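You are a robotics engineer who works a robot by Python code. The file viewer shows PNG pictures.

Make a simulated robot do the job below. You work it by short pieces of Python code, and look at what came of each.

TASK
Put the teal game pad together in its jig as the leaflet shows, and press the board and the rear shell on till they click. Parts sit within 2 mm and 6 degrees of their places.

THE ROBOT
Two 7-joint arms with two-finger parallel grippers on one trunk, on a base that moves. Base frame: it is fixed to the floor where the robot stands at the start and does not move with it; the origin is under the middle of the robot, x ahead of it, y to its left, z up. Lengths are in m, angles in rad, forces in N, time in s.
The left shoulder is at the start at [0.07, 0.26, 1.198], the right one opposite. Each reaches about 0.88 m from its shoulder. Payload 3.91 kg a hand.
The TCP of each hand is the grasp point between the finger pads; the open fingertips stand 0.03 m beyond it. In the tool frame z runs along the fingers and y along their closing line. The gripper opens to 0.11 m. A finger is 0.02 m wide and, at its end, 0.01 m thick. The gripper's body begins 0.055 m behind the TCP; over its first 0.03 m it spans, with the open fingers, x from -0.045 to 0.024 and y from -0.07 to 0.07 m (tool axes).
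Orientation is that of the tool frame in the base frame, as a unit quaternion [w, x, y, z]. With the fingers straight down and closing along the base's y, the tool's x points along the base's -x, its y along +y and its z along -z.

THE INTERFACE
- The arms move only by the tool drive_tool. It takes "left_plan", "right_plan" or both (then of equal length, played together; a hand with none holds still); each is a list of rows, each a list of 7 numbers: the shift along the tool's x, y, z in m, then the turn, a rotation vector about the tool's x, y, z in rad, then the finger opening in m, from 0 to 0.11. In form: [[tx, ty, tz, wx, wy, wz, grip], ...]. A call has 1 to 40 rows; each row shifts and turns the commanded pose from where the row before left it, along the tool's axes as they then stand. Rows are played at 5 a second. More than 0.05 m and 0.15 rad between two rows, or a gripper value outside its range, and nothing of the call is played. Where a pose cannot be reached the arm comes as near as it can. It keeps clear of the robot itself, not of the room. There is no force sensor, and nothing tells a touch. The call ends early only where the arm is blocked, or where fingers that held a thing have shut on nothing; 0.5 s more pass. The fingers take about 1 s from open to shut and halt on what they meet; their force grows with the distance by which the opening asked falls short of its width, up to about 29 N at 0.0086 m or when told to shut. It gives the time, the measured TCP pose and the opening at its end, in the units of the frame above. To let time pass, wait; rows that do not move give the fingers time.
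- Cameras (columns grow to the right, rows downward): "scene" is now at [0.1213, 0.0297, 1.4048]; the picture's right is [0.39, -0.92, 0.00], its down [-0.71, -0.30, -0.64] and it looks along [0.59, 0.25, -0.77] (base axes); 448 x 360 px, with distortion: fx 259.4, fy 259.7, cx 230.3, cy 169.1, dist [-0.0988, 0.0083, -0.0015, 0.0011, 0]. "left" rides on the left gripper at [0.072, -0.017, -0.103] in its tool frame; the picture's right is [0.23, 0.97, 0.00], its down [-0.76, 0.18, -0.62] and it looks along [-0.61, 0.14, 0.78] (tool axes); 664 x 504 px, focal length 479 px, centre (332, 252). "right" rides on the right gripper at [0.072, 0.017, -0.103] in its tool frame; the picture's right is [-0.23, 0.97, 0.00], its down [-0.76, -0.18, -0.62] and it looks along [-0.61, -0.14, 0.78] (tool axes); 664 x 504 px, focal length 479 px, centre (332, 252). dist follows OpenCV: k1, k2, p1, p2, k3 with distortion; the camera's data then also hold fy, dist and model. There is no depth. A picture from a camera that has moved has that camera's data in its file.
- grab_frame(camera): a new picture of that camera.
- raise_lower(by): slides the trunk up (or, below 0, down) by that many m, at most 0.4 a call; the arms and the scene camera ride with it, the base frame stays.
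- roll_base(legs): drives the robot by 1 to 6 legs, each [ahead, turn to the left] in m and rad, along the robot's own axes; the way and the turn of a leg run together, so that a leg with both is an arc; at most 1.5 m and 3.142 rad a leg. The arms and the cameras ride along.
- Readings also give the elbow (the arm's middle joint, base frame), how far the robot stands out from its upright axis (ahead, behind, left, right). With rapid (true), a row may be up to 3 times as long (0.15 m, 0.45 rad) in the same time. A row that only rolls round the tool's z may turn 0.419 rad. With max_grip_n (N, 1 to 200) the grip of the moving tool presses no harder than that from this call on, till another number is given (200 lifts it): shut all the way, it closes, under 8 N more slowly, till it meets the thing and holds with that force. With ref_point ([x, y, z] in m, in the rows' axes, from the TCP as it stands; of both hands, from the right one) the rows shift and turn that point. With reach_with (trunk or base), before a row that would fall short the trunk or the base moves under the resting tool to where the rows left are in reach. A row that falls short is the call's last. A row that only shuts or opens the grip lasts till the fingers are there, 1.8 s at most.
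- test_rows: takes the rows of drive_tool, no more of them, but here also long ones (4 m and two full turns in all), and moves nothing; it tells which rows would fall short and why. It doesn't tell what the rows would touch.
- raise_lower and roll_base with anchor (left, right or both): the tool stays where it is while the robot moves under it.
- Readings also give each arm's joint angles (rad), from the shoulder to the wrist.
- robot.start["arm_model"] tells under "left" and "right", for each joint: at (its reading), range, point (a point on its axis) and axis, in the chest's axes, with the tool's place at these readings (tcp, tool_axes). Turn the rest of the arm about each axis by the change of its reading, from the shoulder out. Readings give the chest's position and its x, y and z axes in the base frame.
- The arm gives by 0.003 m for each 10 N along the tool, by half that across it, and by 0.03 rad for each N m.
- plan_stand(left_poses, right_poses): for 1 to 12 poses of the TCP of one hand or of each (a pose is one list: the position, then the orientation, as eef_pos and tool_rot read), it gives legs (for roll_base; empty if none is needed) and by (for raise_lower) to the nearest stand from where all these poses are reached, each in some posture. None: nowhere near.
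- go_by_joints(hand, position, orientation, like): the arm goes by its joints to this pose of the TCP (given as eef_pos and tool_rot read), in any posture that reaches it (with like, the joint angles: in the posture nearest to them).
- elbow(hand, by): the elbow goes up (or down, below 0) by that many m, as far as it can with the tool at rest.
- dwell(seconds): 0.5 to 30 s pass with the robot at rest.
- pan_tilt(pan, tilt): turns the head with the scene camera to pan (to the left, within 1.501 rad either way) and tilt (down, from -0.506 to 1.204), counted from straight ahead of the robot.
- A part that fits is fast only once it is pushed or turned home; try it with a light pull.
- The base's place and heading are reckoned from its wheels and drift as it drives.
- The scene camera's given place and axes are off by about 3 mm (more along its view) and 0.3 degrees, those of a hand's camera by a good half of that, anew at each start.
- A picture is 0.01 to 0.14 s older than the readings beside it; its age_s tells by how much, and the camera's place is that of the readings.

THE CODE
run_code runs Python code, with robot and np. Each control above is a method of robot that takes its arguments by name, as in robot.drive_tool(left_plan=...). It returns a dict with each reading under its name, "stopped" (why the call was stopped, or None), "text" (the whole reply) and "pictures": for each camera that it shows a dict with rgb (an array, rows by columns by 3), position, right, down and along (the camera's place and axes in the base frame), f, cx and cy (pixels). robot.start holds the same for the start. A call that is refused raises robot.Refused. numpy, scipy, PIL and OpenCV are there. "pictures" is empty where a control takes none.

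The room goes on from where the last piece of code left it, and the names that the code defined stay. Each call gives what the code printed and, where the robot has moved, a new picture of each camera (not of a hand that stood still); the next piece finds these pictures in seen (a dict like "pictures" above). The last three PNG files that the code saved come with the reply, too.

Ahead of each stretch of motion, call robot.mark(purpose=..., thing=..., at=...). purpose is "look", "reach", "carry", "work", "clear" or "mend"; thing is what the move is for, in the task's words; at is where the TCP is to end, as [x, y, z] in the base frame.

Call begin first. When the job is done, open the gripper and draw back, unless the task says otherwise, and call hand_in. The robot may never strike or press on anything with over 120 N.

Request:
begin()

```text
The code runs in /workdir/runs/start0.
t: 0.0
left_eef_pos: [0.5827, 0.2464, 1.1504]
left_tool_rot: [0.0, -0.001, 1.0, 0.0]
left_gripper_width: 0.1103
left_joint angles: [2.222, 0.361, -2.091, 1.363, -1.459, 0.641, 2.447]
left_elbow: [0.3681, 0.3685, 1.4065]
right_eef_pos: [0.371, -0.1081, 1.1749]
right_tool_rot: [-0.001, 0.0, 1.0, 0.0]
right_gripper_width: 0.1099
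right_joint angles: [2.229, 0.337, -1.471, 2.155, -1.459, 0.688, -2.82]
right_elbow: [0.3604, -0.357, 1.4257]
trunk travel left (down, up): [-0.708, 0.232]
robot x, y, heading: [-0.0012, -0.0016, 0.0]
stands out: [0.637, 0.284, 0.452, 0.42]
chest position: [-0.0004, 0.0003, 1.1978]
chest axes: [[1.0, 0.0, -0.0002], [0.0, 1.0, 0.0], [0.0002, 0.0, 1.0]]
head pan, tilt: [0.396, 0.873]
at 0 s; pictures: scene, right, left
```

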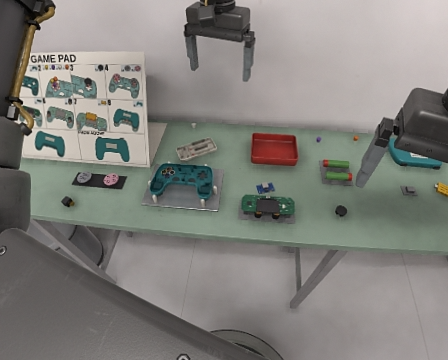

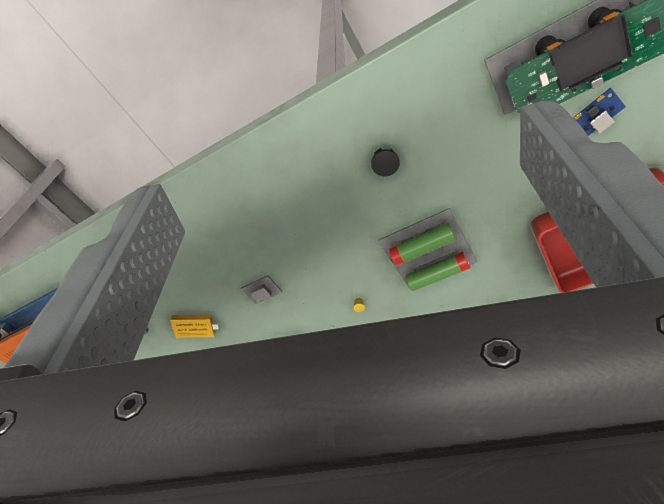

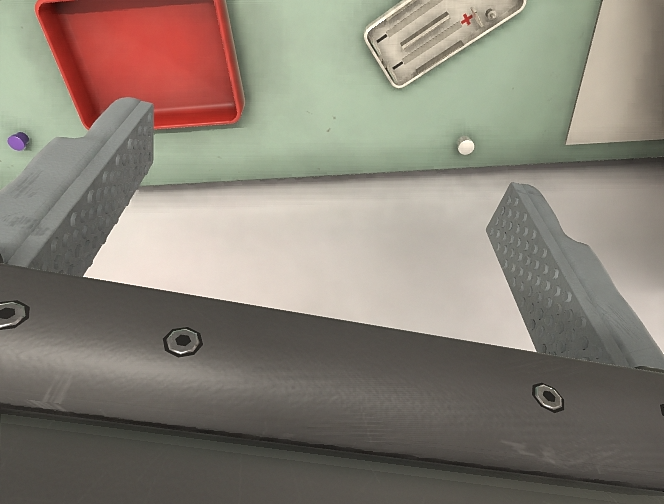

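```python
from PIL import Image
import cv2
print(robot.start.keys())
for k,v in robot.start.items():
    if k not in('pictures','text'): print(k,v)
for c,p in robot.start['pictures'].items():
    print(c,{k:v for k,v in p.items() if k!='rgb'})
p=robot.start['pictures']['scene']
def crop(p,box,s,name):
    im=Image.fromarray(p['rgb'] if isinstance(p,dict) else p).crop(box)
    im=im.resize((int(im.width*s),int(im.height*s)),Image.BICUBIC); im.save(name)
crop(p,(0,40,170,180),7,'a.png')
crop(p,(40,110,448,250),4,'b.png')
```

```text
dict_keys(['stopped', 'text', 't', 'left_eef_pos', 'left_tool_rot', 'left_gripper_width', 'left_joint angles', 'left_elbow', 'right_eef_pos', 'right_tool_rot', 'right_gripper_width', 'right_joint angles', 'right_elbow', 'trunk travel left (down, up)', 'robot x, y, heading', 'stands out', 'chest position', 'chest axes', 'head pan, tilt', 'pictures', 'arm_model'])
stopped None
t 0.0
left_eef_pos [0.5827, 0.2464, 1.1504]
left_tool_rot [0.0, -0.001, 1.0, 0.0]
left_gripper_width 0.1103
left_joint angles [2.222, 0.361, -2.091, 1.363, -1.459, 0.641, 2.447]
left_elbow [0.3681, 0.3685, 1.4065]
right_eef_pos [0.371, -0.1081, 1.1749]
right_tool_rot [-0.001, 0.0, 1.0, 0.0]
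right_gripper_width 0.1099
right_joint angles [2.229, 0.337, -1.471, 2.155, -1.459, 0.688, -2.82]
right_elbow [0.3604, -0.357, 1.4257]
trunk travel left (down, up) [-0.708, 0.232]
robot x, y, heading [-0.0012, -0.0016, 0.0]
stands out [0.637, 0.284, 0.452, 0.42]
chest position [-0.0004, 0.0003, 1.1978]
chest axes [[1.0, 0.0, -0.0002], [0.0, 1.0, 0.0], [0.0002, 0.0, 1.0]]
head pan, tilt [0.396, 0.873]
arm_model {'left': {'at': [2.2218, 0.36146, -2.0916, 1.36328, -1.45997, 0.64088, 2.4466], 'range': [[-1.15192, 2.96706], [-0.40143, 2.56563], [-2.56563, 2.56563], [0.03491, 2.51327], [-1.46608, 1.46608], [-2.00713, 2.00713], [-3.00197, 3.00197]], 'point': [[0.0698, 0.1877, 0.0001], [0.0698, 0.2601, 0.0001], [0.1542, 0.3003, 0.0645], [0.3682, 0.3688, 0.2081], [0.5468, 0.2174, 0.2061], [0.5824, 0.247, 0.1439], [0.5824, 0.247, 0.0889]], 'axis': [[0.0, -1.0, 0.0], [-0.6061, 0.0, 0.7954], [-0.744, -0.3536, -0.5669], [0.3857, 0.4655, -0.7966], [-0.6156, -0.5133, -0.598], [-0.6403, 0.7681, -0.0001], [-0.0001, 0.0, 1.0]], 'slides': [False, False, False, False, False, False, False], 'tcp': [0.5824, 0.247, -0.0461], 'tool_axes': [[-1.0, 0.0001, -0.0001], [0.0001, 1.0, 0.0], [0.0001, 0.0, -1.0]]}, 'right': {'at': [2.22809, 0.33598, -1.47114, 2.15496, -1.45997, 0.68801, -2.82063], 'range': [[-1.15192, 2.96706], [-0.40143, 2.56563], [-2.56563, 2.56563], [0.03491, 2.51327], [-1.46608, 1.46608], [-2.00713, 2.00713], [-3.00197, 3.00197]], 'point': [[0.0698, -0.1878, 0.0001], [0.0698, -0.2602, 0.0001], [0.1546, -0.2976, 0.0656], [0.3587, -0.3559, 0.227], [0.3243, -0.1243, 0.2269], [0.3711, -0.1087, 0.1671], [0.3711, -0.1087, 0.1121]], 'axis': [[0.0, -1.0, 0.0], [0.6111, 0.0, -0.7916], [0.7473, -0.3298, 0.5769], [-0.634, -0.0939, 0.7676], [0.7331, 0.243, 0.6352], [-0.3148, 0.9492, 0.0002], [0.0002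, 0.0003, -1.0]], 'slides': [False, False, False, False, False, False, False], 'tcp': [0.3711, -0.1087, -0.0229], 'tool_axes': [[-1.0, 0.0007, -0.0002], [0.0007, 1.0, 0.0003], [0.0002, 0.0003, -1.0]]}}
scene {'position': array([0.1213, 0.0297, 1.4048]), 'right': array([ 0.3854, -0.9228,  0.    ]), 'down': array([-0.7067, -0.2951, -0.6431]), 'along': array([ 0.5934,  0.2478, -0.7658]), 'f': 259.4, 'cx': 230.3, 'cy': 169.1, 'fy': 259.7, 'dist': array([-0.0988,  0.0083, -0.0015,  0.0011,  0.    ]), 'model': 'radial', 'age_s': 0.101}
right {'position': array([ 0.2978, -0.0916,  1.2781]), 'right': array([2.273e-01, 9.738e-01, 4.000e-04]), 'down': array([ 0.7615, -0.178 ,  0.6232]), 'along': array([ 0.6069, -0.1414, -0.7821]), 'f': 479.3, 'cx': 332.0, 'cy': 252.0, 'age_s': 0.109}
left {'position': array([0.511 , 0.2289, 1.2546]), 'right': array([-2.259e-01,  9.742e-01, -8.000e-04]), 'down': array([0.7618, 0.1772, 0.6231]), 'along': array([ 0.6072,  0.1401, -0.7821]), 'f': 479.3, 'cx': 332.0, 'cy': 252.0, 'age_s': 0.091}
at 0 s; pictures: a.png, b.png
```

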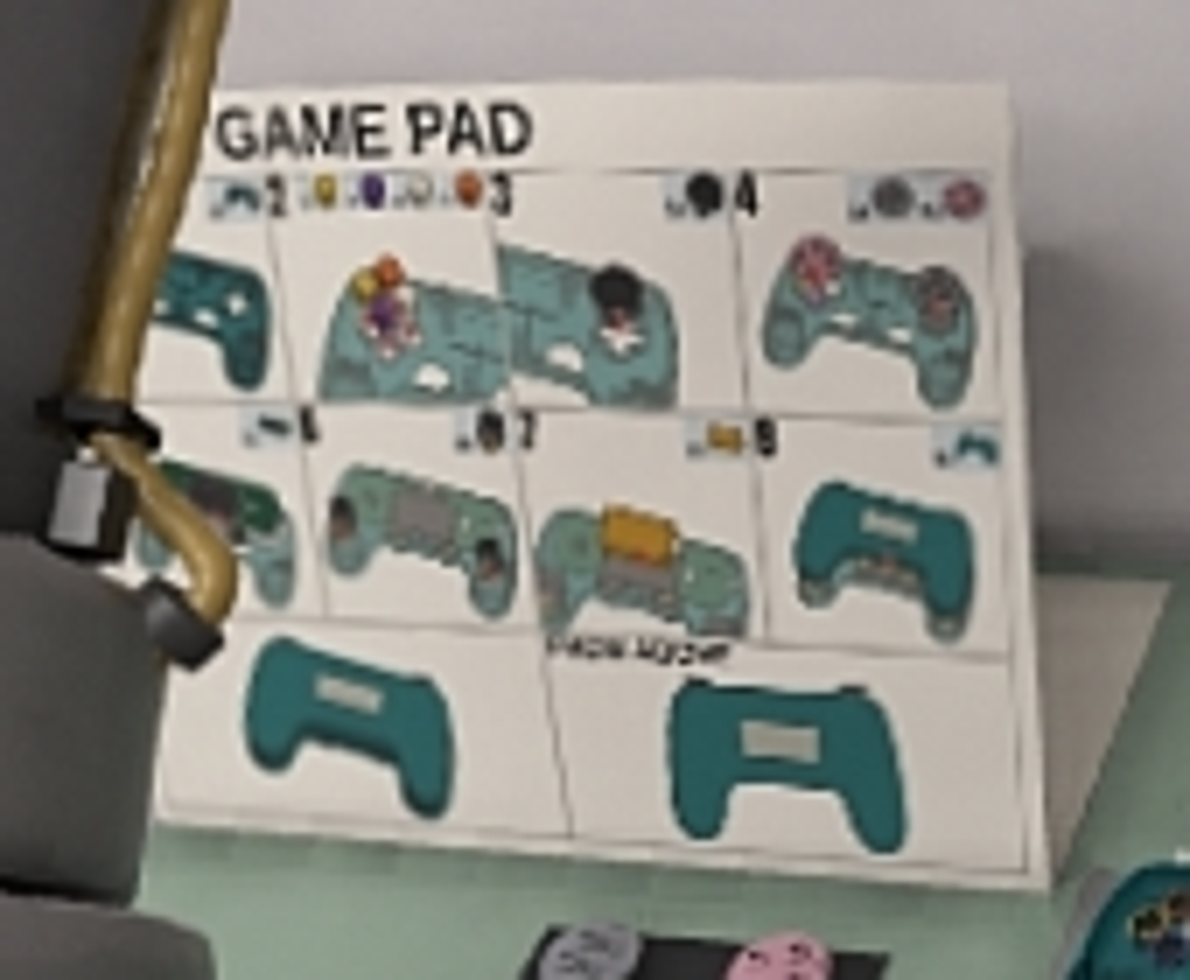

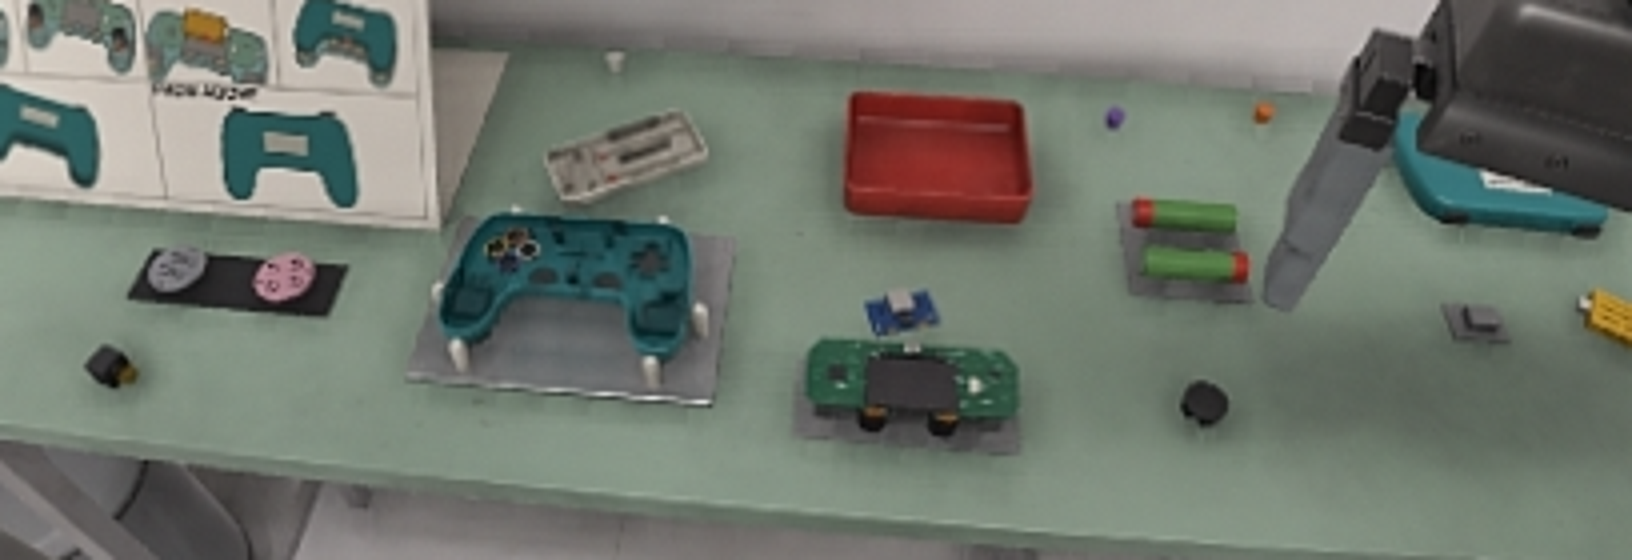

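```python
from scipy.spatial.transform import Rotation as Rot
np.set_printoptions(precision=4,suppress=True,linewidth=150)
def ray(p,u,v):
    fy=p.get('fy',p['f'])
    if 'dist' in p and p['dist'] is not None:
        K=np.array([[p['f'],0,p['cx']],[0,fy,p['cy']],[0,0,1]])
        x,y=cv2.undistortPoints(np.array([[[u,v]]],float),K,np.array(p['dist']))[0,0]
    else:
        x,y=(u-p['cx'])/p['f'],(v-p['cy'])/fy
    d=x*np.array(p['right'])+y*np.array(p['down'])+np.array(p['along'])
    return np.array(p['position']),d/np.linalg.norm(d)
def onz(p,u,v,z):
    o,d=ray(p,u,v); return o+d*(z-o[2])/d[2]
def proj(p,X):
    X=np.atleast_2d(np.array(X,float))-np.array(p['position'])
    x=X@np.array(p['right']);y=X@np.array(p['down']);z=X@np.array(p['along'])
    x=x/z;y=y/z
    if 'dist' in p and p['dist'] is not None:
        k1,k2,p1,p2,k3=p['dist'];r2=x*x+y*y
        s=1+k1*r2+k2*r2**2+k3*r2**3
        x,y=x*s+2*p1*x*y+p2*(r2+2*x*x), y*s+p1*(r2+2*y*y)+2*p2*x*y
    return np.stack([x*p['f']+p['cx'],y*p.get('fy',p['f'])+p['cy']],-1).squeeze()
def tri(obs):
    A=np.zeros((3,3));b=np.zeros(3);R=[]
    for p,u,v in obs:
        o,d=ray(p,u,v);M=np.eye(3)-np.outer(d,d);A+=M;b+=M@o;R.append((o,M))
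    X=np.linalg.solve(A,b)
    return X,np.array([np.linalg.norm(M@(X-o)) for o,M in R])
S0,L0,R0=[robot.start['pictures'][k] for k in('scene','left','right')]
print('white',tri([(S0,193.7,125),(L0,466,146)]))
print('purple',tri([(S0,318.7,139.3),(L0,18,141)]))
print('dpad',tri([(S0,341.2,210.3),(R0,385,162)]))
print('grey',tri([(S0,410,189),(R0,261,293)]))
crop(R0,(0,0,664,400),2.4,'a.png')
crop(L0,(0,0,664,300),2.4,'b.png')
crop(S0,(0,0,448,360),3.2,'c.png')
```

```text
white (array([0.6748, 0.3907, 0.8538]), array([0.0008, 0.0008]))
purple (array([0.7555, 0.0012, 0.8628]), array([0.0004, 0.0004]))
dpad (array([ 0.5146, -0.0925,  0.8773]), array([0.0013, 0.0013]))
grey (array([ 0.6404, -0.2541,  0.8857]), array([0.0011, 0.0011]))
at 0 s; pictures: a.png, b.png, c.png
```

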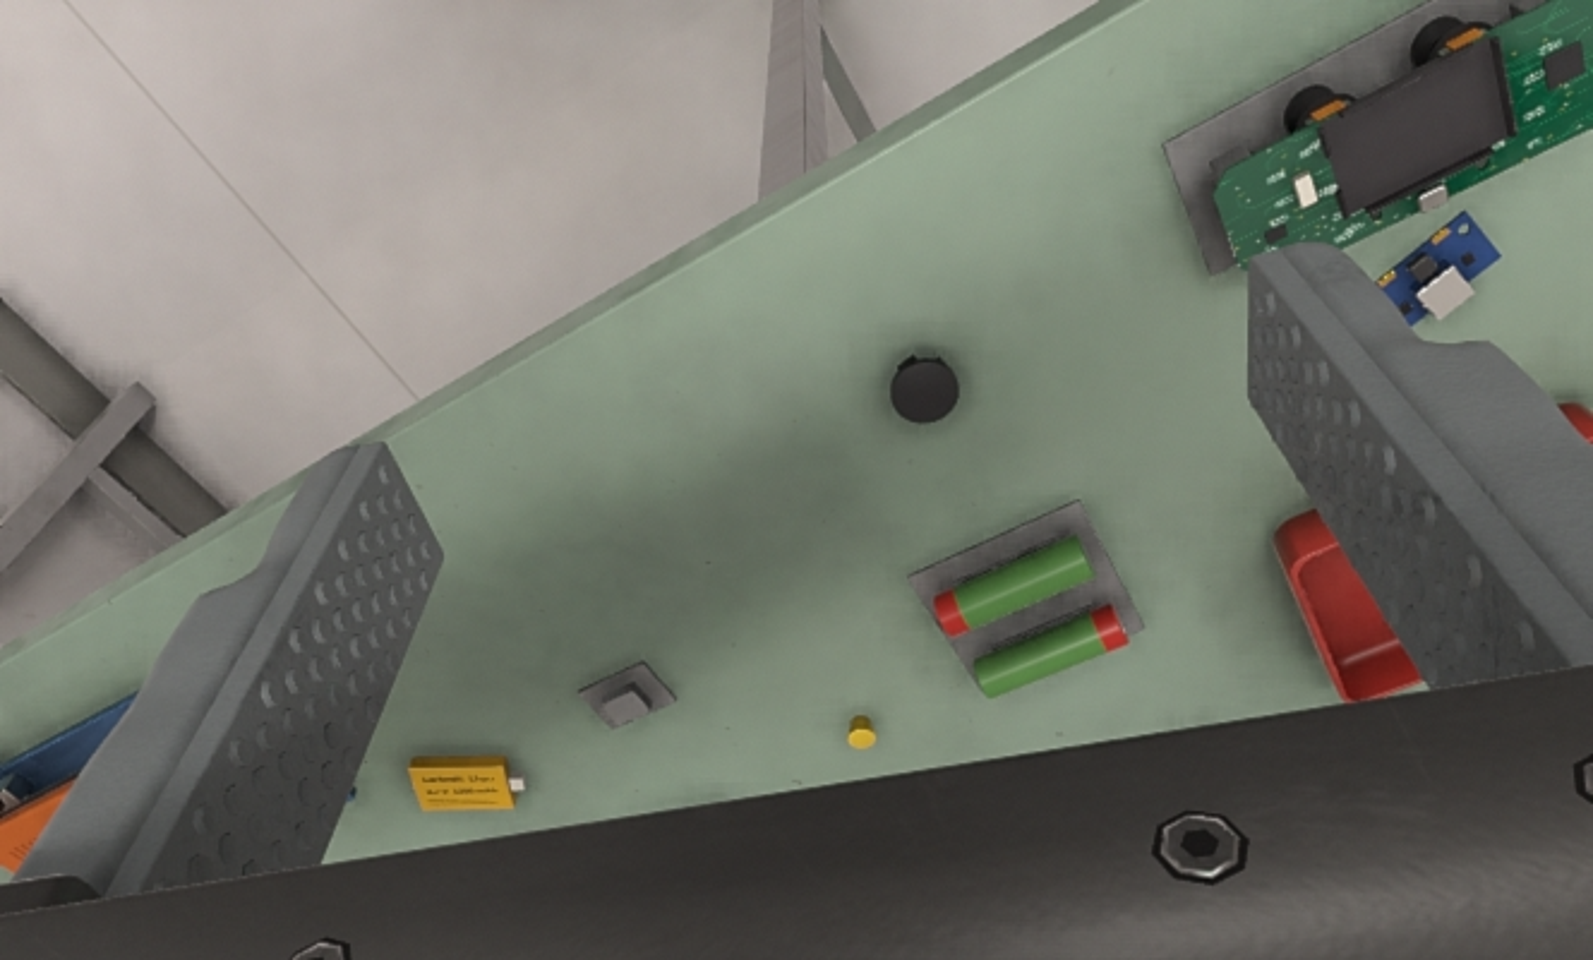

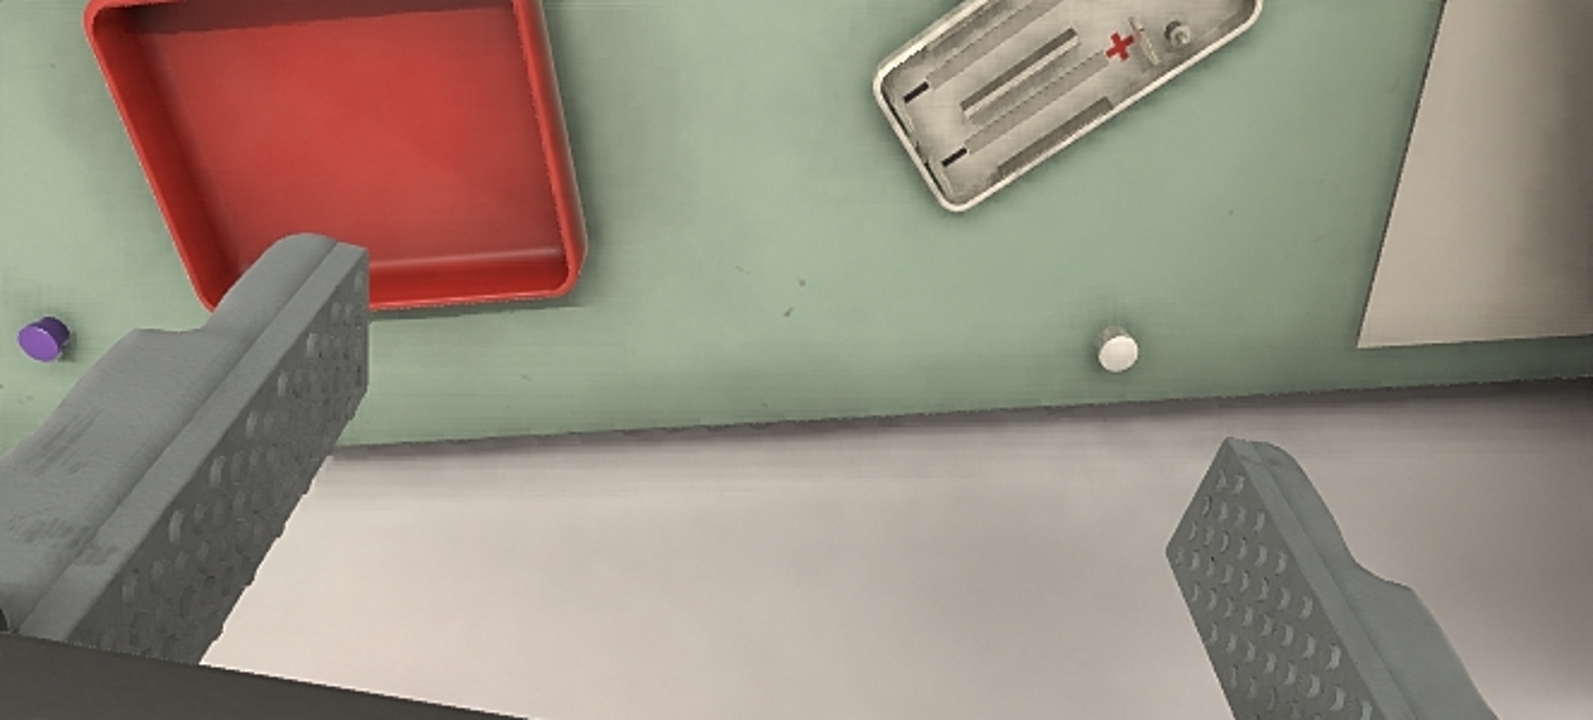

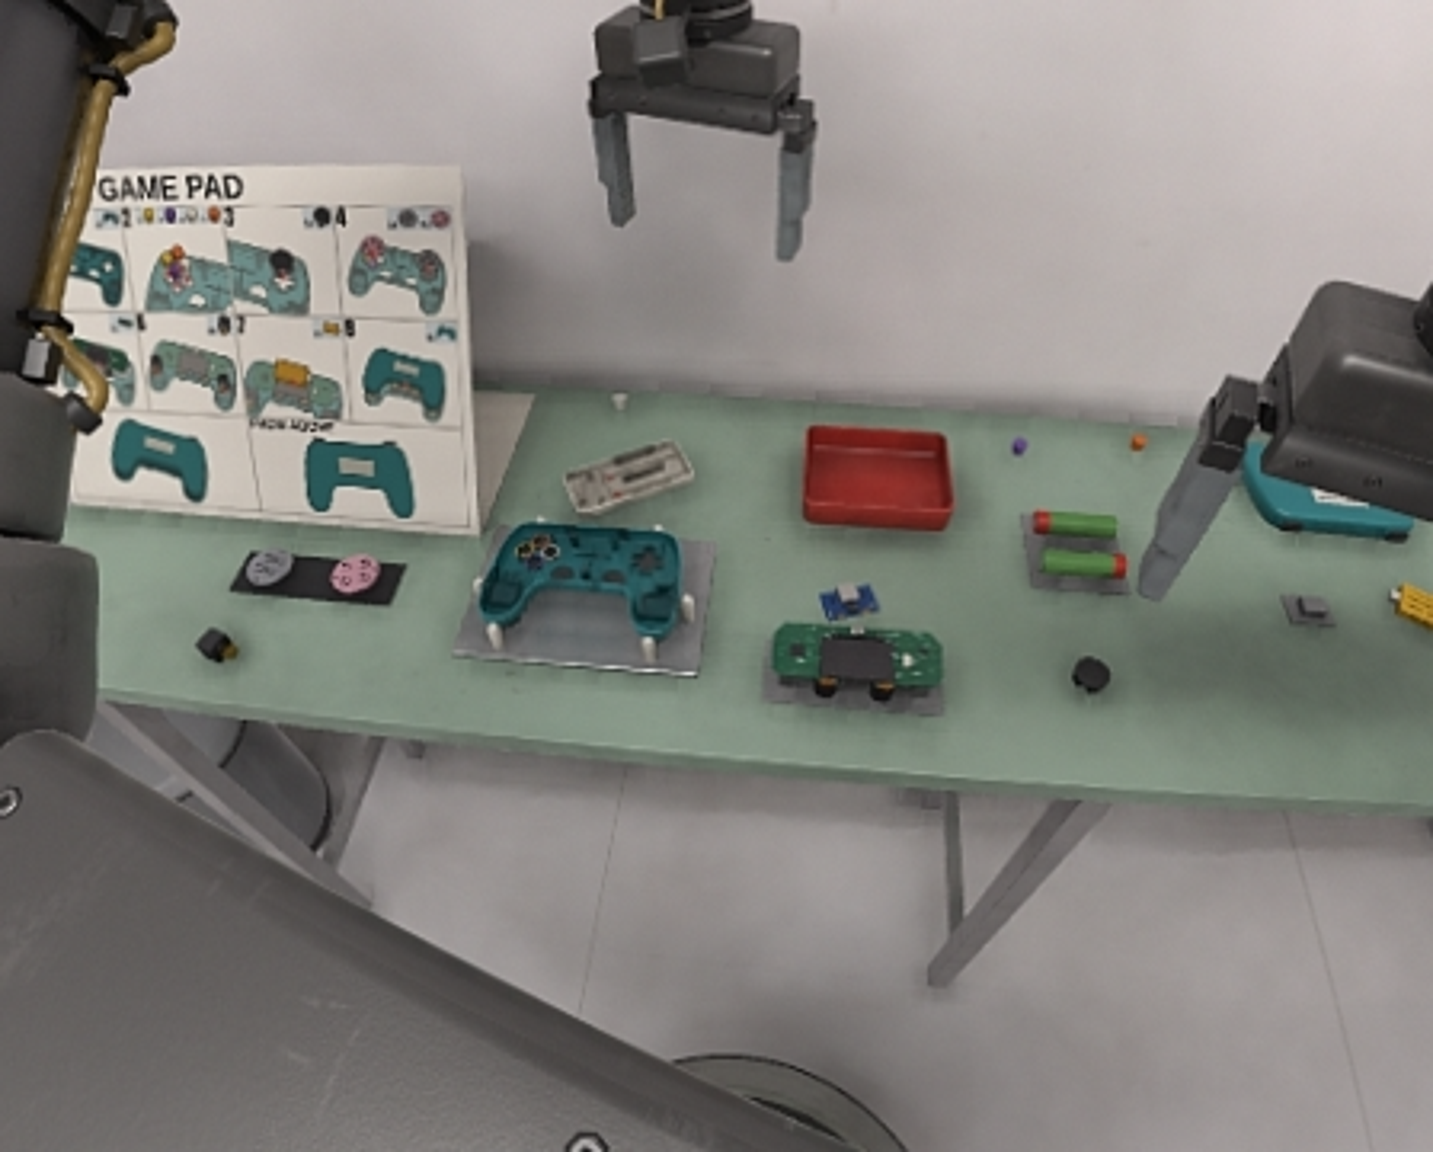

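```python
for n,(u,v) in dict(edgeL=(32,214.5),edgeR=(447,251),backL=(150,120),backR=(375,133),jigFL=(142,205),jigFR=(218,210.5),jigBR=(223.5,169.5),leafFR=(149.5,167),leafBR=(167,123.5),leafFL=(22,157),motor=(67,201.5),padG=(84,177.5),padP=(111,179),board=(268,205),rear=(415,155),orange=(355.7,138)).items():
    print(n,onz(S0,u,v,0.85))
print(onz(R0,358.7,305,0.86),onz(R0,192,326,0.86))
robot.mark(purpose="look",thing="game pad parts on the table",at=robot.start['right_eef_pos'])
r=robot.pan_tilt(pan=-0.45,tilt=0.80)
print(r['text'])
S1=robot.grab_frame(camera='scene')['pictures']['scene']
crop(S1,(0,0,448,360),3.2,'c.png')
```

```text
edgeL [0.211  0.6238 0.85  ]
edgeR [ 0.5143 -0.3611  0.85  ]
backL [0.6459 0.5424 0.85  ]
backR [ 0.8759 -0.1691  0.85  ]
jigFL [0.3551 0.3701 0.85  ]
jigFR [0.4164 0.1859 0.85  ]
jigBR [0.5425 0.2262 0.85  ]
leafFR [0.4697 0.4241 0.85  ]
leafBR [0.652  0.4785 0.85  ]
leafFL [0.3437 0.8313 0.85  ]
motor [0.2821 0.5633 0.85  ]
padG [0.3637 0.577  0.85  ]
padP [0.3907 0.5001 0.85  ]
board [0.4791 0.0765 0.85  ]
rear [ 0.8226 -0.2955  0.85  ]
orange [ 0.8241 -0.1098  0.85  ]
[ 0.7104 -0.1542  0.86  ] [ 0.6989 -0.3679  0.86  ]
t: 1.6
left_eef_pos: [0.5827, 0.2464, 1.1504]
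left_tool_rot: [0.0, -0.001, 1.0, 0.0]
left_gripper_width: 0.1103
left_joint angles: [2.222, 0.361, -2.091, 1.363, -1.459, 0.641, 2.447]
left_elbow: [0.3681, 0.3685, 1.4065]
right_eef_pos: [0.3711, -0.1081, 1.1749]
right_tool_rot: [-0.001, 0.0, 1.0, 0.0]
right_gripper_width: 0.1099
right_joint angles: [2.229, 0.337, -1.471, 2.155, -1.459, 0.688, -2.82]
right_elbow: [0.3604, -0.357, 1.4257]
trunk travel left (down, up): [-0.708, 0.232]
robot x, y, heading: [-0.0012, -0.0016, 0.0]
stands out: [0.637, 0.284, 0.452, 0.42]
chest position: [-0.0004, 0.0003, 1.1978]
chest axes: [[1.0, 0.0, -0.0002], [0.0, 1.0, 0.0], [0.0002, 0.0, 1.0]]
head pan, tilt: [-0.45, 0.799]
at 2 s; pictures: scene, c.png
```

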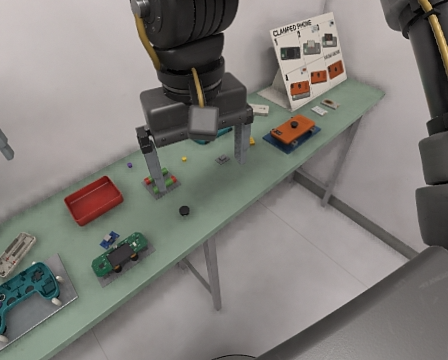

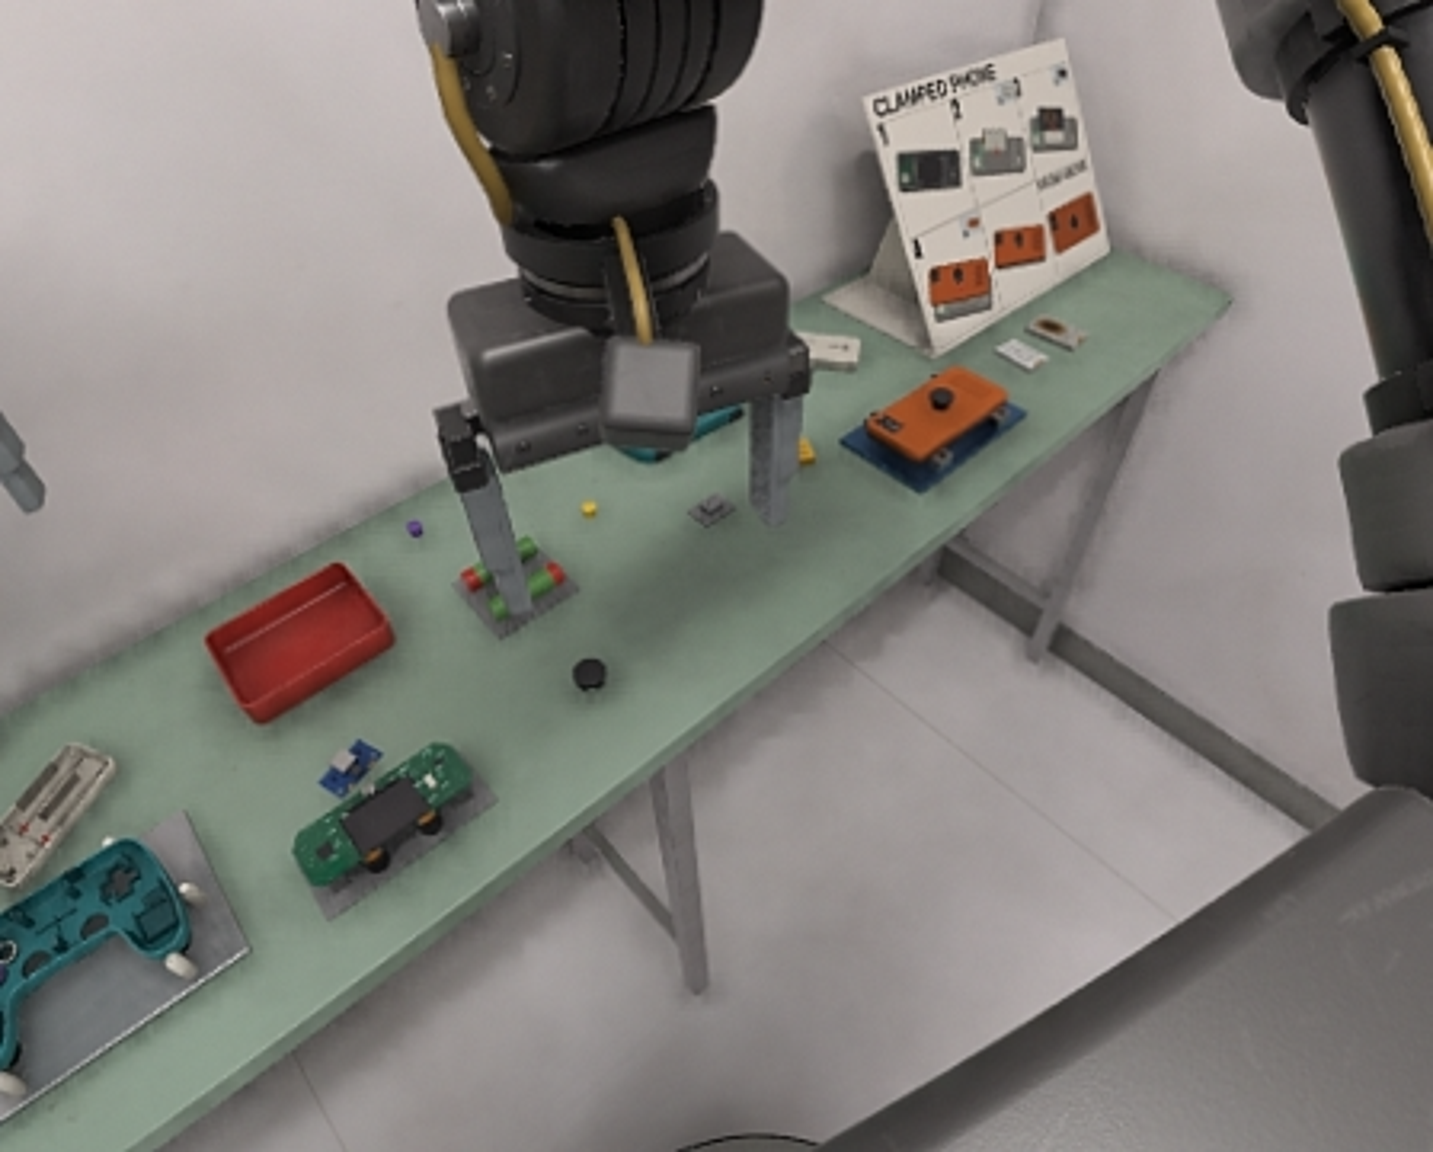

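```python
TH=0.30
ea=np.array([np.cos(TH),np.sin(TH),0]);el=np.array([-np.sin(TH),np.cos(TH),0]);ez=np.array([0,0,1.])
def T(X): X=np.array(X);return np.stack([X@ea,X@el,X@ez],-1)
def B(a,l,z): return a*ea+l*el+z*ez
def onplane(p,u,v,n,c):
    o,d=ray(p,u,v);return o+d*(c-o@n)/(d@n)
print('yellow',tri([(S1,184.2,158.8),(R0,358.7,305.5)]))
print('dpad',tri([(S1,184.3,210),(S0,341.2,210.3),(R0,385,162)]))
print('plate corner',tri([(S1,155,249.7),(S0,295,223),(R0,485,60)]))
print('plate corner',tri([(S1,180.5,183.5),(S0,353,185.5),(R0,378.5,240)]))
for z in (0.855,):
  print(T(onz(S0,32,214.5,z)),T(onz(S0,447,251,z)),T(onz(S1,385,93.5,z)),T(onz(R0,478,0,z)),T(onz(R0,165,182,z)))
print('leaf top',T(onplane(S0,144,52,el,0.267)),T(onplane(S0,149.5,167,el,0.267)))
for z in(0.2,0.3,0.4):print('base front',onz(S0,232,330,z))
AM=robot.start['arm_model']
def fk(hand,q,allp=False):
    m=AM[hand];R=np.eye(3);t=np.zeros(3);pts=[];axs=[]
    for i in range(7):
        p=np.array(m['point'][i]);a=np.array(m['axis'][i]);a=a/np.linalg.norm(a)
        pts.append(R@p+t);axs.append(R@a)
        Ri=Rot.from_rotvec(a*(q[i]-m['at'][i])).as_matrix()
        t=R@(p-Ri@p)+t;R=R@Ri
    P=R@np.array(m['tcp'])+t;Rt=R@np.array(m['tool_axes']).T
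    return (P,Rt,np.array(pts),np.array(axs)) if allp else (P,Rt)
from scipy.optimize import least_squares
def ik(hand,P,Rt,q0=None,n=1):
    m=AM[hand];rg=np.array(m['range']);best=None
    rng=np.random.default_rng(0)
    for k in range(n):
        q=np.clip(np.array(q0 if q0 is not None else m['at'])+(rng.normal(0,.6,7) if k else 0),rg[:,0]+.02,rg[:,1]-.02)
        def f(x):
            p,R=fk(hand,x);return np.r_[p-P,0.2*Rot.from_matrix(R@Rt.T).as_rotvec(),1e-4*(x-q)]
        s=least_squares(f,q,bounds=(rg[:,0]+.01,rg[:,1]-.01),max_nfev=60)
        e=np.linalg.norm(s.fun[:6])
        if best is None or e<best[1]:best=(s.x,e)
        if e<5e-4:break
    return best
RD=np.diag([-1.,1,-1])
def Rz(a):return Rot.from_rotvec([0,0,a]).as_matrix()
for d in (0.55,0.6,0.63,0.66,0.69):
    for dz in(-0.31,-0.2):
        print(d,dz,ik('right',np.array([0.07+d,-0.26,dz]),RD))
print(fk('right',np.zeros(7),True))
```

```text
yellow (array([ 0.6829, -0.1519,  0.8856]), array([0.0027, 0.0027]))
dpad (array([ 0.5159, -0.0937,  0.8739]), array([0.0024, 0.0002, 0.0025]))
plate corner (array([0.4451, 0.0024, 0.8668]), array([0.0022, 0.0006, 0.0026]))
plate corner (array([ 0.6097, -0.1147,  0.8678]), array([0.0015, 0.0004, 0.002 ]))
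[0.3836 0.5287 0.855 ] [ 0.3822 -0.4926  0.855 ] [ 0.3763 -1.2568  0.855 ] [ 0.3859 -0.116   0.855 ] [ 0.3851 -0.4456  0.855 ]
leaf top [0.7278 0.267  1.1121] [0.5752 0.267  0.8487]
base front [0.2624 0.0816 0.2   ]
base front [0.2507 0.0773 0.3   ]
base front [0.239 0.073 0.4  ]
0.55 -0.31 (array([ 1.961 ,  0.2125, -2.5556,  1.6419, -0.7311,  0.151 , -2.992 ]), np.float64(0.0900589998502078))
0.55 -0.2 (array([ 2.1916,  0.2413, -2.5556,  1.7118, -0.7286,  0.3236, -2.992 ]), np.float64(0.08862487340869389))
0.6 -0.31 (array([ 1.919 ,  0.1928, -2.5556,  1.4718, -0.6985,  0.2144, -2.992 ]), np.float64(0.10671796562723146))
0.6 -0.2 (array([ 2.1347,  0.2213, -2.5556,  1.5428, -0.7019,  0.3694, -2.992 ]), np.float64(0.1052335061571738))
0.63 -0.31 (array([ 1.8893,  0.1839, -2.5556,  1.3632, -0.6687,  0.2583, -2.992 ]), np.float64(0.11678505714800617))
0.63 -0.2 (array([ 2.0969,  0.2122, -2.5556,  1.4349, -0.6757,  0.4037, -2.992 ]), np.float64(0.11518897554391866))
0.66 -0.31 (array([ 1.8548,  0.1774, -2.5556,  1.2467, -0.6284,  0.3108, -2.992 ]), np.float64(0.12683645847103703))
0.66 -0.2 (array([ 2.0551,  0.2053, -2.5556,  1.3192, -0.6392,  0.447 , -2.992 ]), np.float64(0.12507323394694764))
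0.69 -0.31 (array([ 1.813 ,  0.1735, -2.5556,  1.1165, -0.5725,  0.379 , -2.992 ]), np.float64(0.13677771826084903))
0.69 -0.2 (array([ 2.0066,  0.2009, -2.5556,  1.1899, -0.5876,  0.5065, -2.992 ]), np.float64(0.13479487323726952))
(array([ 0.0698, -0.2603, -0.8779]), array([[-1.    , -0.    ,  0.0002],
       [-0.    ,  1.    , -0.0001],
       [-0.0002, -0.0001, -1.    ]]), array([[ 0.0698, -0.1878,  0.0001],
       [ 0.0698, -0.2602,  0.0001],
       [ 0.0698, -0.2602, -0.1134],
       [ 0.1008, -0.2602, -0.3782],
       [ 0.0698, -0.2602, -0.6103],
       [ 0.0697, -0.2603, -0.6879],
       [ 0.0698, -0.2602, -0.7429]]), array([[ 0.    , -1.    ,  0.    ],
       [-1.    ,  0.    , -0.0001],
       [ 0.0001, -0.0001, -1.    ],
       [ 0.    , -1.    ,  0.0001],
       [-1.    , -0.    , -0.0002],
       [ 0.    , -1.    ,  0.0001],
       [ 0.0002, -0.0001, -1.    ]]))
at 2 s; pictures: none, as the robot has not moved
```

```python
from scipy.spatial.transform import Slerp
from scipy.ndimage import gaussian_filter1d
def q2R(q):return Rot.from_quat([q[1],q[2],q[3],q[0]]).as_matrix()
def R2q(R):q=Rot.from_matrix(R).as_quat();return [q[3],q[0],q[1],q[2]]
ST=dict(r)
CMD={h:[np.array(ST[h+'_eef_pos']),q2R(ST[h+'_tool_rot']),0.11] for h in('left','right')}
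def ori(yaw=0,tilt=0,roll=0):
    # yaw (deg) relative to table normal; tilt: fingers lean away from the camera side
    return Rz(TH+np.radians(yaw))@Rot.from_rotvec([np.radians(roll),0,0]).as_matrix()@Rot.from_rotvec([0,-np.radians(tilt),0]).as_matrix()@RD
def W(P=None,R=None,g=None,v=0.22,r=0.04):return dict(P=P,R=R,g=g,v=v,r=r)
def plan(hand,wps,start=None):
    P0,R0_,g0=start or CMD[hand]
    Ps=[P0];Rs=[R0_];gs=[g0];vs=[];rs=[0]
    for w in wps:
        Ps.append(np.array(w['P'],float) if w['P'] is not None else Ps[-1]);Rs.append(w['R'] if w['R'] is not None else Rs[-1]);gs.append(w['g'] if w['g'] is not None else gs[-1]);vs.append(w['v']);rs.append(w['r'])
    n=len(wps);N=200;u=np.linspace(0,n,n*N+1);Ps=np.array(Ps)
    P=np.stack([np.interp(u,np.arange(n+1),Ps[:,k]) for k in range(3)],1)
    Ls=np.linalg.norm(np.diff(Ps,axis=0),axis=1)
    for i in range(1,n):
        if min(Ls[i-1],Ls[i])<1e-5 or rs[i]<=0:continue
        f0=min(rs[i]/Ls[i-1],.5);f1=min(rs[i]/Ls[i],.5)
        A=Ps[i]+(Ps[i-1]-Ps[i])*f0;C=Ps[i]+(Ps[i+1]-Ps[i])*f1
        m=(u>=i-f0)&(u<=i+f1);s=np.interp(u[m],[i-f0,i,i+f1],[0,.5,1])[:,None]
        P[m]=(1-s)**2*A+2*s*(1-s)*Ps[i]+s*s*C
    sl=Slerp(np.arange(n+1),Rot.from_matrix(np.array(Rs)));Rr=sl(u)
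    seg=np.minimum(u[:-1].astype(int),n-1)
    dt=np.maximum(np.linalg.norm(np.diff(P,axis=0),axis=1)/np.array(vs)[seg],(Rr[:-1].inv()*Rr[1:]).magnitude()/0.68)+1e-6
    t=np.r_[0,np.cumsum(dt)]
    k=max(1,int(np.ceil(t[-1]/0.2+1.0)))
    wgt=np.ones(k)
    if k>=3:wgt[0]=wgt[-1]=0.5
    tt=np.cumsum(wgt)/wgt.sum()*t[-1];uu=np.clip(np.interp(tt,t,u),0,n);uu[-1]=n
    rows=[];p,R=P0,R0_
    for x in uu:
        pn=np.array([np.interp(x,u,P[:,j]) for j in range(3)]);Rn=sl(x).as_matrix()
        g=gs[min(int(np.ceil(x-1e-9)),n)]
        rows.append([*map(float,R.T@(pn-p)),*map(float,Rot.from_matrix(R.T@Rn).as_rotvec()),float(g)]);p,R=pn,Rn
    return rows,[p,R,gs[-1]]
def meas(hand,s=None):
    s=s or ST;return np.array(s[hand+'_eef_pos']),q2R(s[hand+'_tool_rot'])
def rep(hand):
    P,R=meas(hand)
    print(hand,'t',ST['t'],'T',T(P),'err mm',T(P-CMD[hand][0])*1e3,'rot err deg',np.degrees(T(Rot.from_matrix(R@CMD[hand][1].T).as_rotvec())).round(2),'w',ST[hand+'_gripper_width'],'q',ST[hand+'_joint angles'],'elbow',T(ST[hand+'_elbow']),'chest z',ST['chest position'][2])
def go(left=None,right=None,test=False,hold=0,**kw):
    pl={};ends={}
    for h,w in(('left',left),('right',right)):
        if w is not None: pl[h],ends[h]=plan(h,w)
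    n=max(len(x) for x in pl.values())+hold
    for h in pl: pl[h]+= [[0,0,0,0,0,0,pl[h][-1][6]]]*(n-len(pl[h]))
    if test:
        o=robot.test_rows(**{h+'_plan':pl[h][:40] for h in pl});print(n,'rows:',o['text']);return o
    for i in range(0,n,40):
        o=robot.drive_tool(**{h+'_plan':pl[h][i:i+40] for h in pl},**kw);ST.update(o)
        if o['stopped']:break
    for h in pl:CMD[h]=ends[h];rep(h)
    if o['stopped']:print('STOPPED',o['stopped'],o['text'])
    return o
def snap(c):
    o=robot.grab_frame(camera=c);p=dict(o['pictures'][c])
    if c!='scene':p['tcp'],p['R']=meas(c);p['w']=ST[c+'_gripper_width']
    return p
o=go(left=[W(B(0.43,0.47,1.15),ori(-8,4)),W(B(0.48,0.47,1.18),ori(-13,25))],test=True)
```

```text
14 rows: left hand would fall short: row 8, 9, 10, 11 (row 8: joint 3, 5 at its end (1 is at the shoulder); short by 0.033 m and 0.017 rad; another posture of the arm reaches the last pose; with reach_with the robot looks for a place from which the rows are in reach)
at 2 s; pictures: scene
```

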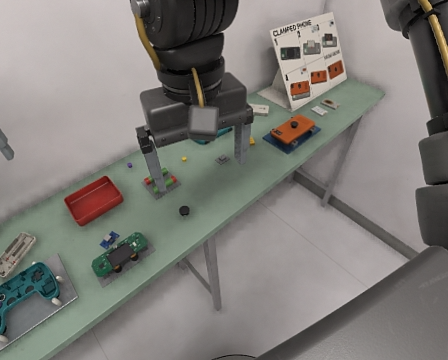

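```python
def _rod(a,t):
    K=np.array([[0,-a[2],a[1]],[a[2],0,-a[0]],[-a[1],a[0],0]]);return np.eye(3)+np.sin(t)*K+(1-np.cos(t))*K@K
_M={h:(np.array(AM[h]['point']),np.array(AM[h]['axis'])/np.linalg.norm(AM[h]['axis'],axis=1)[:,None],np.array(AM[h]['at']),np.array(AM[h]['tcp']),np.array(AM[h]['tool_axes']).T,np.array(AM[h]['range'])) for h in AM}
def fk(hand,q,allp=False):
    pt,ax,at,tcp,ta,_=_M[hand];R=np.eye(3);t=np.zeros(3);pts=[];axs=[]
    for i in range(7):
        pts.append(R@pt[i]+t);axs.append(R@ax[i]);Ri=_rod(ax[i],q[i]-at[i]);t=R@(pt[i]-Ri@pt[i])+t;R=R@Ri
    return (R@tcp+t,R@ta,np.array(pts),np.array(axs)) if allp else (R@tcp+t,R@ta)
def ik3(hand,P,Rt,q):
    q=np.array(q,float);idx=[0,1,3,4,5,6]
    for it in range(30):
        p,R,pts,axs=fk(hand,q,True)
        e=np.r_[P-p,0.3*Rot.from_matrix(Rt@R.T).as_rotvec()]
        if np.linalg.norm(e)<3e-4:return q,True
        J=np.vstack([np.cross(axs,p-pts).T,0.3*axs.T])[:,idx]
        d=np.linalg.solve(J.T@J+1e-5*np.eye(6),J.T@e);d*=min(1,.5/np.abs(d).max());q[idx]+=d
    return q,False
def sweep(hand,al,yaw,stand,tilt=0):
    a0,l0,cz=stand
    P=np.array([al[0]-a0,al[1]-l0,al[2]-cz]);Rt=Rz(-TH)@ori(yaw,tilt);rg=_M[hand][5]
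    s='';q=np.array([.8,.2,0,1.2,0,1.5,0.])
    if np.abs(fk(hand,q)[1][2,2]+1)>1:q[5]*=-1
    for q3 in np.arange(0.2,-2.55,-0.2):
        q2=q.copy();q2[2]=q3;q2,ok=ik3(hand,P,Rt,q2)
        if not ok:s+='x';continue
        q=q2;w=(q+np.pi)%(2*np.pi)-np.pi;bad=np.where((w<rg[:,0])|(w>rg[:,1]))[0]
        s+='.' if len(bad)==0 else str(bad[0]+1)
    return s
TG={'right':dict(purple=(.71,-.22),orange=(.735,-.335),yellow=(.625,-.35),dpad=(.465,-.24),batt=(.55,-.55),rear=(.67,-.50),board=(.455,-.065),holes=(.54,.19),jig=(.52,.14)),
    'left':dict(white=(.745,.17),padG=(.505,.43),padP=(.505,.35),motor=(.425,.44),holes=(.54,.19),jigR=(.47,.08),board=(.455,-.065))}
for stand in[(0.11,0.05,1.30),(0.11,0.05,1.38)]:
  print(stand)
  for h in TG:
    for n,al in TG[h].items():
        print(h,n.ljust(7),*[sweep(h,(*al,z),y,stand) for z in(.90,1.0) for y in(-90,0,90)])
```

```text
(0.11, 0.05, 1.3)
right purple  ...6655555555x ...6655555555x ...6655555555x 66666665555555 66666665555555 66666665555555
right orange  ...xxxxxxxxxxx ...xxxxxxxxxxx ...xxxxxxxxxxx 66666655555555 66666655555555 66666655555555
right yellow  66666555555555 66666555555555 66666555555555 66666655555555 66666655555555 66666655555555
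right dpad    66666666555555 66666666555555 66666666555555 66666666655555 66666666655555 66666666655555
right batt    66555555555555 66555555555555 66555555555555 66665555555555 66665555555555 66665555555555
right rear    ..xxxxxxxxxxxx ..xxxxxxxxxxxx ..xxxxxxxxxxxx 66666555555554 66666555555554 66666555555554
right board   22666666665555 22666666665555 22666666665555 22666666665555 22666666665555 22666666665555
right holes   222222.222222x 222222.222222x 222222.222222x 22222226652222 22222226652222 22222226652222
right jig     22226666655552 22226666655552 22226666655552 22222666655552 22222666655552 22222666655552
left white   x...xxxxxxxxxx x...xxxxxxxxxx x...xxxxxxxxxx 66666665555xxx 66666665555xxx 66666665555xxx
left padG    66666555555555 66666555555555 66666555555555 66666655555555 66666655555555 66666655555555
left padP    66666665555555 66666665555555 66666665555555 66666666555555 66666666555555 66666666555555
left motor   66666555555555 66666555555555 66666555555555 66666655554444 66666655554444 66666655554444
left holes   26666666655555 26666666655555 26666666655555 26666666655555 26666666655555 26666666655555
left jigR    22266666665555 22266666665555 22266666665555 22226666665555 22226666665555 22226666665555
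left board   22222666665522 22222666665522 22222666665522 22222266665522 22222266665522 22222266665522
(0.11, 0.05, 1.38)
right purple  ...xxxxxxxxxxx ...xxxxxxxxxxx ...xxxxxxxxxxx 66666655555555 66666655555555 66666655555555
right orange  .xxxxxxxxxxxxx .xxxxxxxxxxxxx .xxxxxxxxxxxxx 55555555...... ...6xxxxxxxxxx ...6xxxxxxxxxx
right yellow  ...55555555555 ...55555555555 ...55555555555 66666555555555 66666555555555 66666555555555
right dpad    ....6655555555 ....6655555555 ....6655555555 66666666555555 66666666555555 66666666555555
right batt    xxxxxxxxxx7... xxxxxxxxxxxxxx xxxxxxxxxxx... 66655555555555 66655555555555 66655555555555
right rear    xxxxxxxxxx77.. xxxxxxxxxxxxxx xxxxxxxxxxx... ..6xxxxxxxxxxx ..6xxxxxxxxxxx ..6xxxxxxxxxxx
right board   2......6655555 2......6655555 2......6655555 22666666665555 22666666665555 22666666665555
right holes   xxxx22xxxxxxxx xxxx22xxxxxxxx xxxx22xxxxxxxx 22222266222222 22222266222222 22222266222222
right jig     2222....522222 2222....522222 2222....522222 22222666655552 22222666655552 22222666655552
left white   xx.xxxxxxxxxxx xx.xxxxxxxxxxx xx.xxxxxxxxxxx ....xxxxxxxxxx ....xxxxxxxxxx ....xxxxxxxxxx
left padG    ..665555555555 ..665555555555 ..665555555555 66666655555555 66666655555555 66666655555555
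left padP    ...66655555555 ...66655555555 ...66655555555 66666665555555 66666665555555 66666665555555
left motor   ..665555555555 ..665555555555 ..665555555555 66666555555555 66666555555555 66666555555555
left holes   6.....65555555 6.....65555555 6.....65555555 26666666655555 26666666655555 26666666655555
left jigR    22.....6655555 22.....6655555 22.....6655555 22266666665555 22266666665555 22266666665555
left board   2222.....55222 2222.....55222 22227....55222 22222666665522 22222666665522 22222666665522
at 2 s; pictures: none, as the robot has not moved
```

```python
def sweepU(hand,al,yaw,stand,tilt=0,hd=0):
    a0,l0,cz=stand
    P=Rz(-hd)@np.array([al[0]-a0,al[1]-l0,al[2]-cz]);Rt=Rz(-TH-hd)@ori(yaw,tilt);rg=_M[hand][5]
    s='';q=np.array([2.0,.2,-2.5,1.6,-.9,.3,2.8 if hand=='left' else -2.8]);q7=[]
    for q3 in np.arange(-2.55,-0.5,0.15):
        q2=q.copy();q2[2]=q3;q2,ok=ik3(hand,P,Rt,q2)
        if not ok:s+='x';continue
        q=q2;w=(q+np.pi)%(2*np.pi)-np.pi;bad=np.where((w<rg[:,0])|(w>rg[:,1]))[0];bad=bad[bad<6]
        s+='.' if len(bad)==0 else str(bad[0]+1)
        if len(bad)==0:q7.append(q[6])
    return s+(' [%5.2f %5.2f]'%(q7[0],q7[-1]) if q7 else ' '*14)
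for stand in[(0.11,0.05,1.20),(0.11,0.05,1.28),(0.11,0.05,1.36)]:
  print(stand)
  for h in TG:
    for n,al in TG[h].items():
        print(h.ljust(5),n.ljust(7),*[sweepU(h,(*al,z),0,stand) for z in(.90,1.0)])
```

```text
(0.11, 0.05, 1.2)
right purple  ......55555555 [-3.55 -3.87] .....555555555 [-3.55 -3.81]
right orange  ......55555555 [-3.88 -4.25] ....5555555555 [-3.93 -4.16]
right yellow  ......55555555 [-3.77 -3.93] .....555555555 [-3.77 -3.89]
right dpad    ......55555555 [-3.16 -3.11] ..444444444444 [-3.11 -3.09]
right batt    .......5555555 [-4.38 -4.52] ..555555555555 [-4.43 -4.45]
right rear    ......55555555 [-4.27 -4.57] ....5555555555 [-4.35 -4.52]
right board   ......55555555 [-2.64 -2.62] .......5555555 [-2.63 -2.55]
right holes   22222.55522222 [-3.03 -3.03] 2222...5522222 [-2.84 -3.02]
right jig     22....55555522 [-2.64 -2.88] 22.....5555522 [-2.54 -2.85]
left  white   ......55555555 [ 2.94  2.43] .....555555555 [ 2.95  2.51]
left  padG    ......55555555 [ 2.72  2.70] .....555555555 [ 2.77  2.76]
left  padP    ......55555555 [ 3.01  3.00] ......55555555 [ 3.05  3.07]
left  motor   ......55555544 [ 2.80  2.83] 44444444444444              
left  holes   ......55555555 [ 3.38  3.27] .......5555555 [ 3.41  3.32]
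left  jigR    ......55555555 [ 3.78  3.65] .......5555555 [ 3.81  3.71]
left  board   2222..55552222 [ 3.69  3.62] 2222...5552222 [ 3.81  3.67]
(0.11, 0.05, 1.28)
right purple  ........555555 [-3.57 -4.04] ......55555555 [-3.54 -3.86]
right orange  ........555555 [-3.88 -4.42] ......55555555 [-3.89 -4.24]
right yellow  ........555555 [-3.79 -4.06] ......55555555 [-3.76 -3.92]
right dpad    ......55555555 [-3.26 -3.26] ......55555444 [-3.14 -3.08]
right batt    ...........555 [-4.35 -4.65] ......55555555 [-4.39 -4.50]
right rear    .........55555 [-4.22 -4.76] ......55555555 [-4.28 -4.56]
right board   ......55555555 [-2.70 -2.76] ......55555555 [-2.64 -2.59]
right holes   22222.55522222 [-3.17 -3.17] 22222.55522222 [-3.00 -3.00]
right jig     22....55555522 [-2.76 -3.01] 22....55555222 [-2.61 -2.86]
left  white   ........555555 [ 2.88  2.19] ......55555555 [ 2.94  2.44]
left  padG    ........555555 [ 2.65  2.57] ......55555555 [ 2.74  2.72]
left  padP    .......5555555 [ 2.93  2.86] ......55555555 [ 3.02  3.02]
left  motor   ........555555 [ 2.67  2.67] ....4444444444 [ 2.82  2.85]
left  holes   ......55555555 [ 3.31  3.14] ......55555555 [ 3.39  3.29]
left  jigR    ......55555555 [ 3.71  3.51] ......55555555 [ 3.79  3.67]
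left  board   2222..55552222 [ 3.54  3.47] 2222..55552222 [ 3.72  3.65]
(0.11, 0.05, 1.36)
right purple  ...........555 [-3.62 -4.37] .......5555555 [-3.56 -3.97]
right orange  .............. [-3.89 -5.00] ........555555 [-3.87 -4.40]
right yellow  ..........5555 [-3.82 -4.27] ........555555 [-3.78 -4.03]
right dpad    ........555555 [-3.38 -3.51] ......55555555 [-3.23 -3.22]
right batt    .............. [-4.31 -4.89] ..........5555 [-4.36 -4.61]
right rear    .............. [-4.19 -5.24] ........555555 [-4.23 -4.68]
right board   ......55555555 [-2.82 -2.99] ......55555555 [-2.68 -2.72]
right holes   22222222222222               22222.55522222 [-3.13 -3.13]
right jig     22.....5555552 [-2.94 -3.28] 22....55555522 [-2.73 -2.97]
left  white   .......x...... [ 2.78  1.52] .......5555555 [ 2.90  2.29]
left  padG    ..........5555 [ 2.57  2.35] .......5555555 [ 2.67  2.61]
left  padP    ........555555 [ 2.83  2.64] .......5555555 [ 2.95  2.90]
left  motor   ...........555 [ 2.53  2.42] ........555555 [ 2.70  2.72]
left  holes   .......5555555 [ 3.22  2.93] ......55555555 [ 3.33  3.18]
left  jigR    ......55555555 [ 3.59  3.30] ......55555555 [ 3.73  3.55]
left  board   2222..55555222 [ 3.34  3.26] 2222..55552222 [ 3.58  3.52]
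at 2 s; pictures: none, as the robot has not moved
```

```python
robot.mark(purpose="look",thing="leaflet and game pad parts",at=[0.5827,0.2464,1.25])
r=robot.raise_lower(by=0.10);ST.update(r)
S2=snap('scene');R1=snap('right');L1=snap('left')
r=robot.pan_tilt(pan=0.85,tilt=0.85);ST.update(r);print(r['text'])
for h in CMD: CMD[h][0],CMD[h][1]=meas(h)
S3=snap('scene')
crop(S2,(0,0,448,360),3,'a.png');crop(S3,(0,0,448,360),3,'b.png')
print(T(onz(S0,293,307,0)),T(onz(S1,218,309,0)))
```

```text
t: 5.3
left_eef_pos: [0.5843, 0.2463, 1.2519]
left_tool_rot: [0.0, -0.001, 1.0, 0.0]
left_gripper_width: 0.1103
left_joint angles: [2.222, 0.361, -2.093, 1.363, -1.459, 0.642, 2.447]
left_elbow: [0.3685, 0.368, 1.5057]
right_eef_pos: [0.3706, -0.1081, 1.2743]
right_tool_rot: [-0.001, 0.0, 1.0, 0.0]
right_gripper_width: 0.1099
right_joint angles: [2.227, 0.337, -1.47, 2.155, -1.461, 0.688, -2.819]
right_elbow: [0.3598, -0.3591, 1.5241]
trunk travel left (down, up): [-0.808, 0.132]
robot x, y, heading: [-0.0012, -0.0016, 0.0]
stands out: [0.637, 0.284, 0.452, 0.42]
chest position: [0.0006, -0.0002, 1.2969]
chest axes: [[1.0, 0.0, -0.0002], [0.0, 1.0, 0.0], [0.0002, 0.0, 1.0]]
head pan, tilt: [0.848, 0.85]
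[ 0.43   -0.2936  0.    ] [ 0.4282 -0.2831  0.    ]
at 5 s; pictures: scene, right, left, a.png, b.png
```

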